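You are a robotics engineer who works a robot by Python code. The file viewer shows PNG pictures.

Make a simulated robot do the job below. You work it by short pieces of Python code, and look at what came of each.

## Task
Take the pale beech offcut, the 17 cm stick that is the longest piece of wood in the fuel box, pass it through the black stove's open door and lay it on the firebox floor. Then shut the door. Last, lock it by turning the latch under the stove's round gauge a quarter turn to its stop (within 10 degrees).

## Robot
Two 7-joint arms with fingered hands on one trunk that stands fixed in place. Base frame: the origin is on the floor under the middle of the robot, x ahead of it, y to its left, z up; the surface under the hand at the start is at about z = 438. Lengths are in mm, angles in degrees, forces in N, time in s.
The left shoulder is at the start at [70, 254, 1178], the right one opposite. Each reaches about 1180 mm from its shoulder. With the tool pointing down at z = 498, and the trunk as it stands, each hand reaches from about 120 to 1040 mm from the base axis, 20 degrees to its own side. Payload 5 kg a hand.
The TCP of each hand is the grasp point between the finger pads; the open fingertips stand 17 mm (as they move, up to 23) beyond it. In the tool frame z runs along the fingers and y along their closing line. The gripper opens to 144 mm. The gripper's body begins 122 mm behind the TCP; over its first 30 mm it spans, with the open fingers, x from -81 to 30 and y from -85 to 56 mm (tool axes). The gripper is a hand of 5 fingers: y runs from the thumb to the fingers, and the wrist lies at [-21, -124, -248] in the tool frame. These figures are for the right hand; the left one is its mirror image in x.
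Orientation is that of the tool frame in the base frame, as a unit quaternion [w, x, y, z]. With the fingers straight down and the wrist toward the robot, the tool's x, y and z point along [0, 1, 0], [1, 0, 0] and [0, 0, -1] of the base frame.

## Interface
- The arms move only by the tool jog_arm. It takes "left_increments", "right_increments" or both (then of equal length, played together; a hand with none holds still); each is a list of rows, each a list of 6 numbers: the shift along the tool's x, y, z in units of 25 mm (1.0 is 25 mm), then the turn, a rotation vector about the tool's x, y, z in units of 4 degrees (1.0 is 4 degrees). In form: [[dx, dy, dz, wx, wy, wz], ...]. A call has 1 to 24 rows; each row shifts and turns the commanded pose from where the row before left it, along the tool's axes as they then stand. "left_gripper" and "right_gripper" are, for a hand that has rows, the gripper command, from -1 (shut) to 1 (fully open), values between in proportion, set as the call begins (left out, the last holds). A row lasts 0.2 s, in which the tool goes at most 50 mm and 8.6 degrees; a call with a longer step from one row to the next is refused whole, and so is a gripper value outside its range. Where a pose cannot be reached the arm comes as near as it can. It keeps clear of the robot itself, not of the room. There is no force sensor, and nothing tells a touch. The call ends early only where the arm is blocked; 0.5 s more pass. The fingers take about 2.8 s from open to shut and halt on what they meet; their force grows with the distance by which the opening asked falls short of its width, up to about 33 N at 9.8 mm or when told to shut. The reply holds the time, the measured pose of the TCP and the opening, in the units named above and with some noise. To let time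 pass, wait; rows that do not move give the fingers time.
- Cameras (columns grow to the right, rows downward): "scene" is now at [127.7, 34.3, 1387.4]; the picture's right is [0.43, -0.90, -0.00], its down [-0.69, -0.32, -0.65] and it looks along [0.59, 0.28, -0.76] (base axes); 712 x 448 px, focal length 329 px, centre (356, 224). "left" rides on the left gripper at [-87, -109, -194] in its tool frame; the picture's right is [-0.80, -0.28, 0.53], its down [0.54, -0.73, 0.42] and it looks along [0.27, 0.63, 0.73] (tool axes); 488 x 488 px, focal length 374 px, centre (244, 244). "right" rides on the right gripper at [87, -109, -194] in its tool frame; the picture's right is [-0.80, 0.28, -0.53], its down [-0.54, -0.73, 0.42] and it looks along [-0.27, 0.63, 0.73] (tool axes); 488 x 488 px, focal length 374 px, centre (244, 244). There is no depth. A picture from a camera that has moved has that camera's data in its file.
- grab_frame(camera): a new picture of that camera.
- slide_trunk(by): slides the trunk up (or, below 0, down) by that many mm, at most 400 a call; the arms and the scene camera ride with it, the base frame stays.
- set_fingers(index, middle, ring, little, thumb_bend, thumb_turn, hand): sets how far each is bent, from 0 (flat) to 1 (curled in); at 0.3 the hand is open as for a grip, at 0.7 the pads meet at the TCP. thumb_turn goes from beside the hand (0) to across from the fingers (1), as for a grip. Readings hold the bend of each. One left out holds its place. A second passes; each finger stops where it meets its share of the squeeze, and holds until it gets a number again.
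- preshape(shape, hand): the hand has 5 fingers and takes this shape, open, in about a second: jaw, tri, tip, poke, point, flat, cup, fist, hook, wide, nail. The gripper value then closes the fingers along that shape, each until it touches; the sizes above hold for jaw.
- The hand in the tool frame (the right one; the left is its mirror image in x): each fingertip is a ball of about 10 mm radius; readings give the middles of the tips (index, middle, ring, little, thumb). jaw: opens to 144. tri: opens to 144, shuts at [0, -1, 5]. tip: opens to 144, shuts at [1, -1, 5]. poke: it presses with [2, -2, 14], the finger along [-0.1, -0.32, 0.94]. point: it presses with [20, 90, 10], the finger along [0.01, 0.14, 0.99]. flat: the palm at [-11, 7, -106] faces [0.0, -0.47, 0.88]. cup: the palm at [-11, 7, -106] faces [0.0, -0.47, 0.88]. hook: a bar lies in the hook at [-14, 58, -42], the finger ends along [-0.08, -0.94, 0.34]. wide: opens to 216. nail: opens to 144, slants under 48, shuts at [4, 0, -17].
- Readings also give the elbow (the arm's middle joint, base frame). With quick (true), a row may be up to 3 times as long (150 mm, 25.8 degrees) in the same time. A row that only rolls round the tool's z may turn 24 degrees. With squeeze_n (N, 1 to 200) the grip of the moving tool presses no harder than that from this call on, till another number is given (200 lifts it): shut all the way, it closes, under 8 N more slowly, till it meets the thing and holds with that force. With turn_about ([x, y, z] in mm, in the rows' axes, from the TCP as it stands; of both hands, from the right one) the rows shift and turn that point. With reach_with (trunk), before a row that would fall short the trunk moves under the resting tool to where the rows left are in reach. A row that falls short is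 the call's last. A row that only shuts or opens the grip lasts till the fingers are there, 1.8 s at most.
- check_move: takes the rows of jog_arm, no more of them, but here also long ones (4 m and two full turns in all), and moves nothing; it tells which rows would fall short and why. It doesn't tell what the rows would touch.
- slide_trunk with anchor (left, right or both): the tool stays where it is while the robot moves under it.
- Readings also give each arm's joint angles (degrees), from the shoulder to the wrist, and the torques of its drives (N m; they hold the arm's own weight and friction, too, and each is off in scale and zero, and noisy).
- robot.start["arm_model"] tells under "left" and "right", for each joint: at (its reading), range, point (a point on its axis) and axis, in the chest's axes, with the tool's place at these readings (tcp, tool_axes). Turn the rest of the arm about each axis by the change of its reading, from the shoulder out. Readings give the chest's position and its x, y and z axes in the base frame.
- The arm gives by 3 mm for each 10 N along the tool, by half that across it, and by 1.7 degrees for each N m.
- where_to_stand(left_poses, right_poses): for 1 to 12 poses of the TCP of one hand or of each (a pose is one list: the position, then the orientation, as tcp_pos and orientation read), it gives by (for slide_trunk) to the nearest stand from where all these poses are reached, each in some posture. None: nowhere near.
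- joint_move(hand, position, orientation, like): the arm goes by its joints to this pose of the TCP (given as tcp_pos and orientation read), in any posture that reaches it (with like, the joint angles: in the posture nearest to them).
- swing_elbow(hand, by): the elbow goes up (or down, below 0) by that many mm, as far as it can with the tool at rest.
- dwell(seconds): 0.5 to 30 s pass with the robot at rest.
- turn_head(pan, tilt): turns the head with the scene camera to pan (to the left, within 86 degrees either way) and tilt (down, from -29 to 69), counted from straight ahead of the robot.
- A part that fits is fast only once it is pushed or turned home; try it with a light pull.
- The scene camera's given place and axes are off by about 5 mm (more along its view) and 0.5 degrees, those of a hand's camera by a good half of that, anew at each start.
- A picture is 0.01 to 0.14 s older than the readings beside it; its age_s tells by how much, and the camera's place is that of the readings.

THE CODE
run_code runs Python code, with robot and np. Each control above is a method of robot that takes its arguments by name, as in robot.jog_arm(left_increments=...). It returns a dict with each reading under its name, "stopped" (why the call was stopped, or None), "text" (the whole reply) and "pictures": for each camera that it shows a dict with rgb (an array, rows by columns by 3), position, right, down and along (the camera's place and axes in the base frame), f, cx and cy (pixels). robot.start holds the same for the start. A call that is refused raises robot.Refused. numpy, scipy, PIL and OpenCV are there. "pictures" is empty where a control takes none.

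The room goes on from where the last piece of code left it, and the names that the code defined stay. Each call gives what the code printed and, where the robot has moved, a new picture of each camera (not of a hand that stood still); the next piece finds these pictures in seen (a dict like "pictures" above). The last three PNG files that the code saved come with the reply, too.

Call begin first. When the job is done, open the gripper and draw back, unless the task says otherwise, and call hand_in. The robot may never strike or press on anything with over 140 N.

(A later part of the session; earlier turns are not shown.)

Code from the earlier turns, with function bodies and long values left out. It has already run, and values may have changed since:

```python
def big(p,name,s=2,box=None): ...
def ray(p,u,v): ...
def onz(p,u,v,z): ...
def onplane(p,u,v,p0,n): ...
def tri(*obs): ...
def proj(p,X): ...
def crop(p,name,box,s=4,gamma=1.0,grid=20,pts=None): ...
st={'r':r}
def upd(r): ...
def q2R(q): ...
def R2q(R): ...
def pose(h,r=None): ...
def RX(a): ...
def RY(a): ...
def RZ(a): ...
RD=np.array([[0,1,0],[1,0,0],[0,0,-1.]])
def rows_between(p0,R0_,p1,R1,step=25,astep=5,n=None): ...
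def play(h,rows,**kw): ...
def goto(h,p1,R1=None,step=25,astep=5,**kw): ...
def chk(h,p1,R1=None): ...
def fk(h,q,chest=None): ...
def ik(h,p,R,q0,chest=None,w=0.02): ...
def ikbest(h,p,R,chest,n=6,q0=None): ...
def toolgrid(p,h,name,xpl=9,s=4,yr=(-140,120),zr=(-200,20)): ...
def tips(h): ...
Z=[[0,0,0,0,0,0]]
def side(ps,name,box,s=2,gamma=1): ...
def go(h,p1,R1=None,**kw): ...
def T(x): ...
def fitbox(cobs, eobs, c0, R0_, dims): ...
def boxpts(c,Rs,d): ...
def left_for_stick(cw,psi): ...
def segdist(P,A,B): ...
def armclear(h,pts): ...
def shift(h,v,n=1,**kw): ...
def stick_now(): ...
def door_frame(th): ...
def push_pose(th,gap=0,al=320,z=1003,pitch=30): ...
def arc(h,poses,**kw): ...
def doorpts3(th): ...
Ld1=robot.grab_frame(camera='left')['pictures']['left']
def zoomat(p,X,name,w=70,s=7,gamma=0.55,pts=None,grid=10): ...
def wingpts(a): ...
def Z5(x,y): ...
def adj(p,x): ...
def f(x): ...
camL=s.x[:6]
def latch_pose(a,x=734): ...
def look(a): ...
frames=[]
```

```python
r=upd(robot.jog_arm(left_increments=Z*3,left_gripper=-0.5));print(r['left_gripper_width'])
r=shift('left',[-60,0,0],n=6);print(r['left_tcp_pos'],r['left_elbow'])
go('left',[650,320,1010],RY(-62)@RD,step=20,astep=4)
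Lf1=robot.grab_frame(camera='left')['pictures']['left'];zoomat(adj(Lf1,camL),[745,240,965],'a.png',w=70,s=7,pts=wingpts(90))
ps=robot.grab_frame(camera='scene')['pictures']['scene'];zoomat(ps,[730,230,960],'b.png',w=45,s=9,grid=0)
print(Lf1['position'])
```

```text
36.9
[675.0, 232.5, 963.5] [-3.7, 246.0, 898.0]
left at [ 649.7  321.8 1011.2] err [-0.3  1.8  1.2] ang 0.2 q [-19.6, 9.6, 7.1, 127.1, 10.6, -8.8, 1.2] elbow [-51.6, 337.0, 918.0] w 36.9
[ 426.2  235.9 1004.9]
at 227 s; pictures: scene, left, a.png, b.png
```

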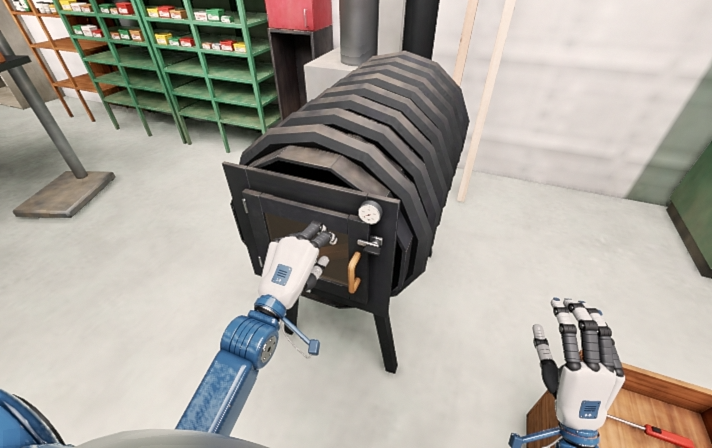

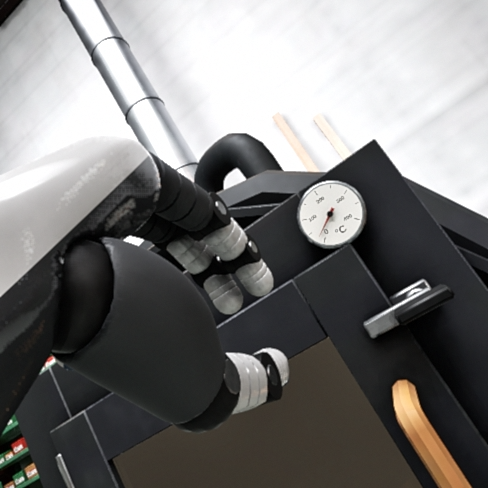

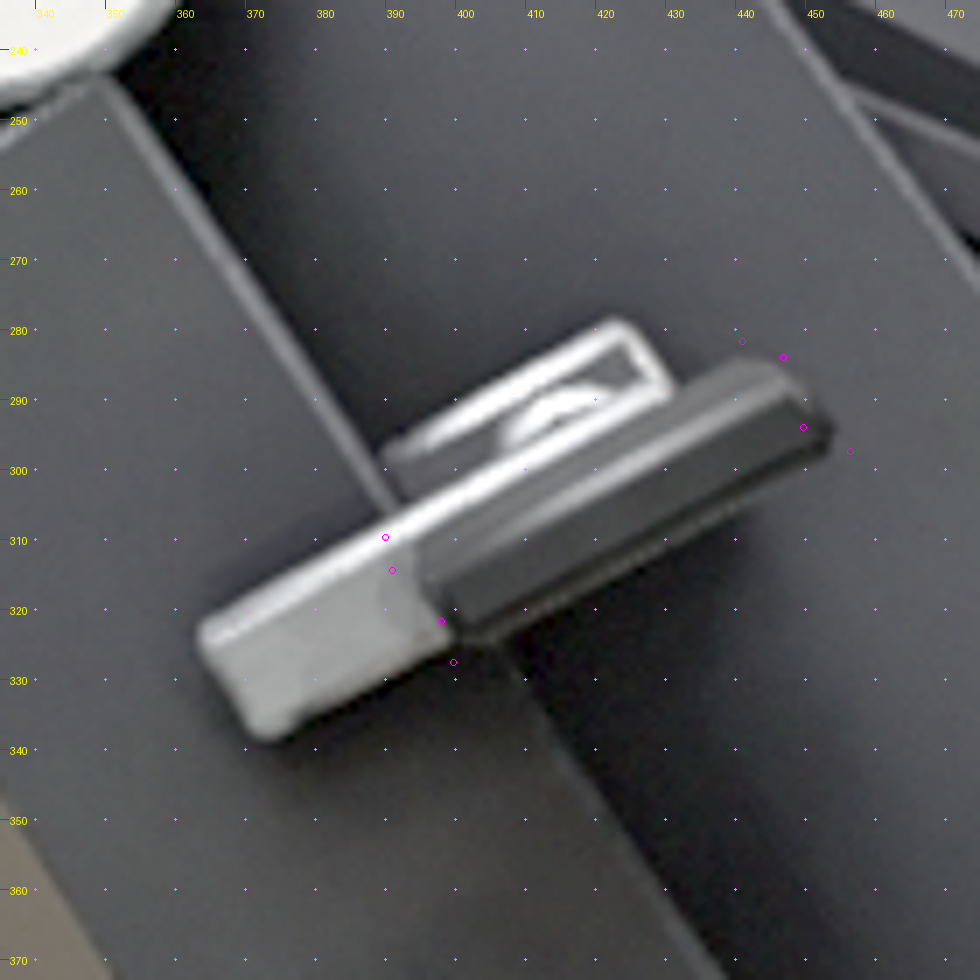

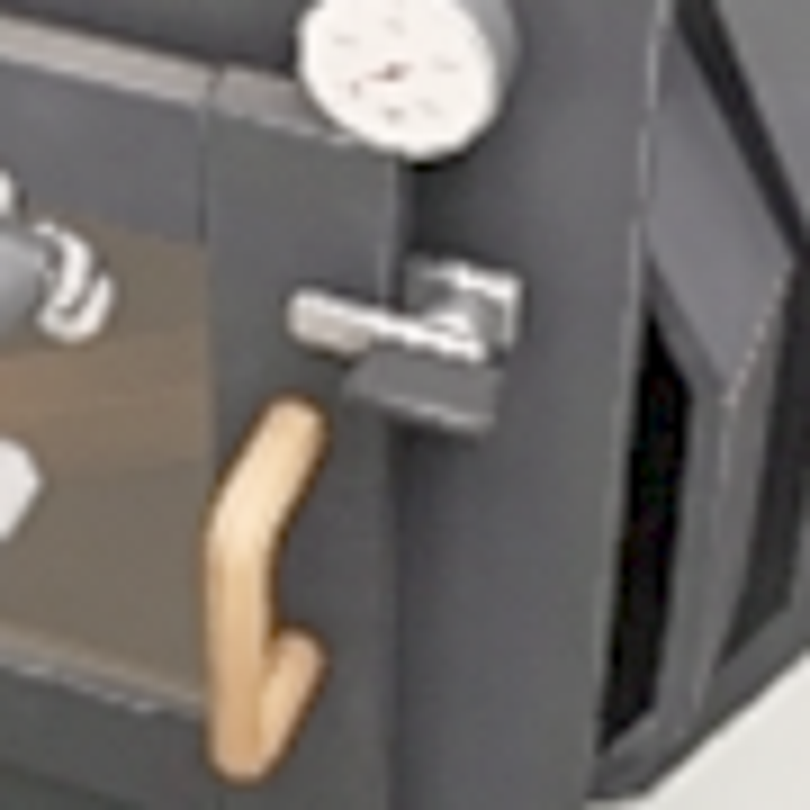

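```python
pa=adj(Lf1,camL)
def ang(p,a,b,x):
    A=onplane(p,*a,[x,0,0],[1,0,0]);B=onplane(p,*b,[x,0,0],[1,0,0]);dd=A-B;return round(np.degrees(np.arctan2(dd[1],dd[2])),1),A.round(1),B.round(1)
print('tongue top edge',ang(pa,(364.5,324),(429,289),756))
print('wing lower edge',ang(pa,(405,325),(452,298.5),728))
print('door edge (should be 0)',ang(pa,(351,246),(390,305),763))
print('before',ang(adj(Ld1,camL),(295,260),(334,325),756))
go('left',[560,380,1060],RY(-45)@RD,step=25,astep=4)
r=upd(robot.preshape(shape='jaw',hand='left'))
r=upd(robot.jog_arm(left_increments=Z*2,right_increments=Z*2,left_gripper=1,right_gripper=1))
r=upd(robot.dwell(seconds=3))
print(tips('left'))
Lf2=robot.grab_frame(camera='left')['pictures']['left'];crop(Lf2,'a.png',(200,150,488,488),3,gamma=0.55,grid=0)
go('right',[650,-250,1050],None,step=25)
r=upd(robot.turn_head(pan=-38,tilt=55))
pb=robot.grab_frame(camera='scene')['pictures']['scene']
r=upd(robot.turn_head(pan=22,tilt=42))
big(pb,'b.png',1.5)
```

```text
tongue top edge (np.float64(89.6), array([756. , 276.9, 965.1]), array([756. , 219.2, 964.7]))
wing lower edge (np.float64(91.3), array([728. , 248.9, 954.2]), array([728. , 211.7, 955. ]))
door edge (should be 0) (np.float64(-0.3), array([ 763. ,  251.1, 1026.1]), array([763. , 251.4, 967.7]))
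before (np.float64(-0.3), array([ 756. ,  224.6, 1007.9]), array([756. , 224.9, 948.2]))
left at [ 559.9  380.9 1056. ] err [-0.1  0.9 -4. ] ang 0.4 q [-27.0, 20.4, 19.6, 144.0, 20.5, -37.2, 9.2] elbow [-96.0, 428.0, 964.5] w 36.9
[[ 616.5  373.  1106.4]
 [ 621.6  396.1 1110.9]
 [ 617.7  419.6 1115.6]
 [ 597.   442.4 1130.6]
 [ 503.5  380.7  996.9]]
right at [ 649.  -247.5 1050.7] err [-1.   2.5  0.7] ang 0.2 q [-11.0, 0.8, 11.1, 104.9, 154.2, -48.8, -137.5] elbow [15.7, -268.8, 896.0] w 138.5
at 243 s; pictures: scene, right, left, a.png, b.png
```

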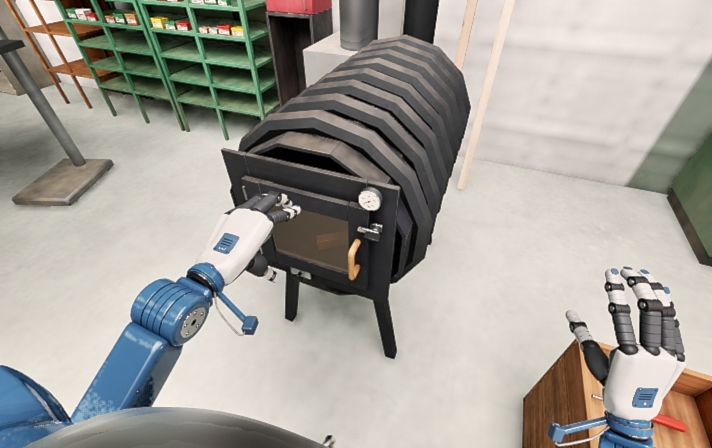

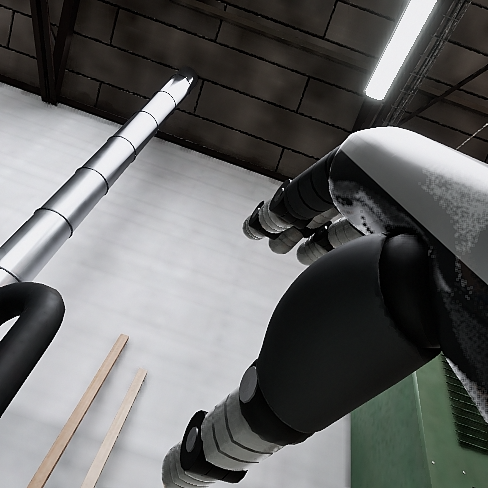

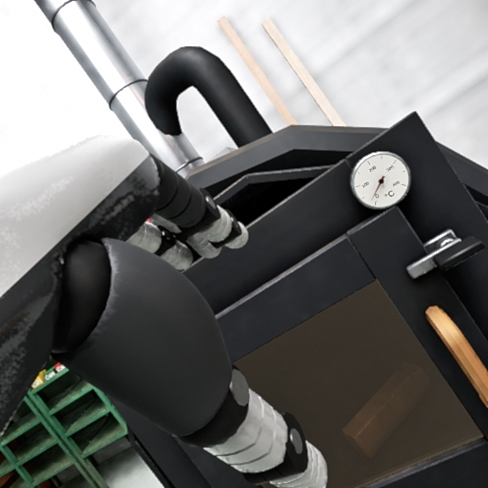

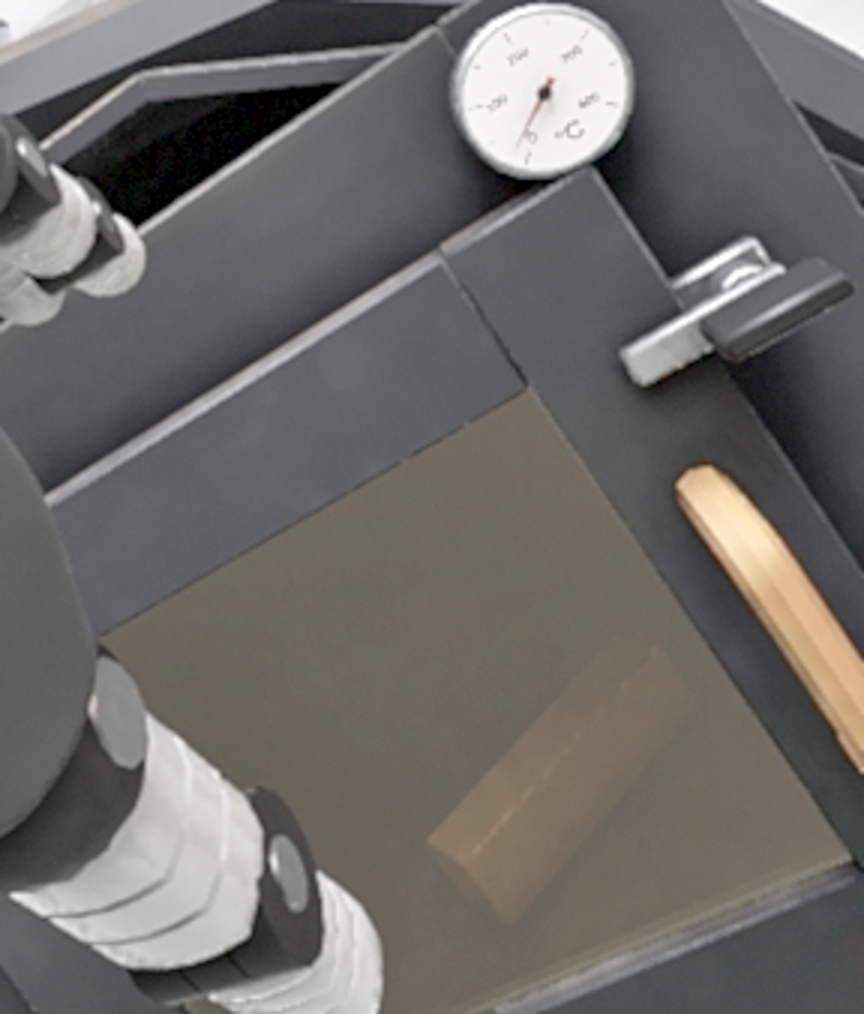

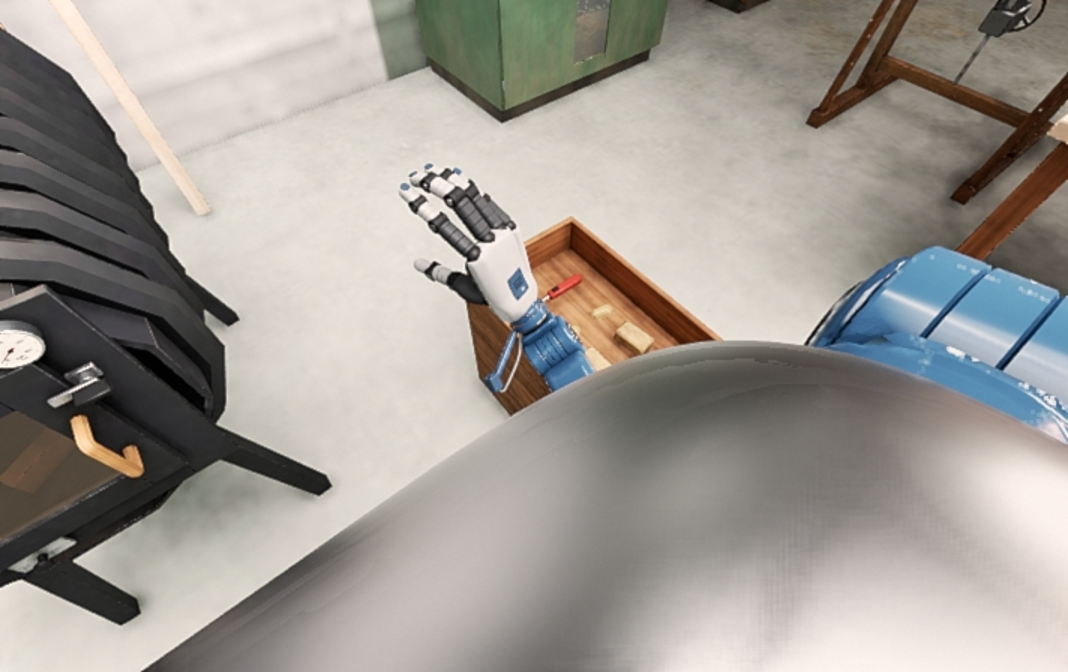

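Request:
hand_in()

```text
Handed in.
```

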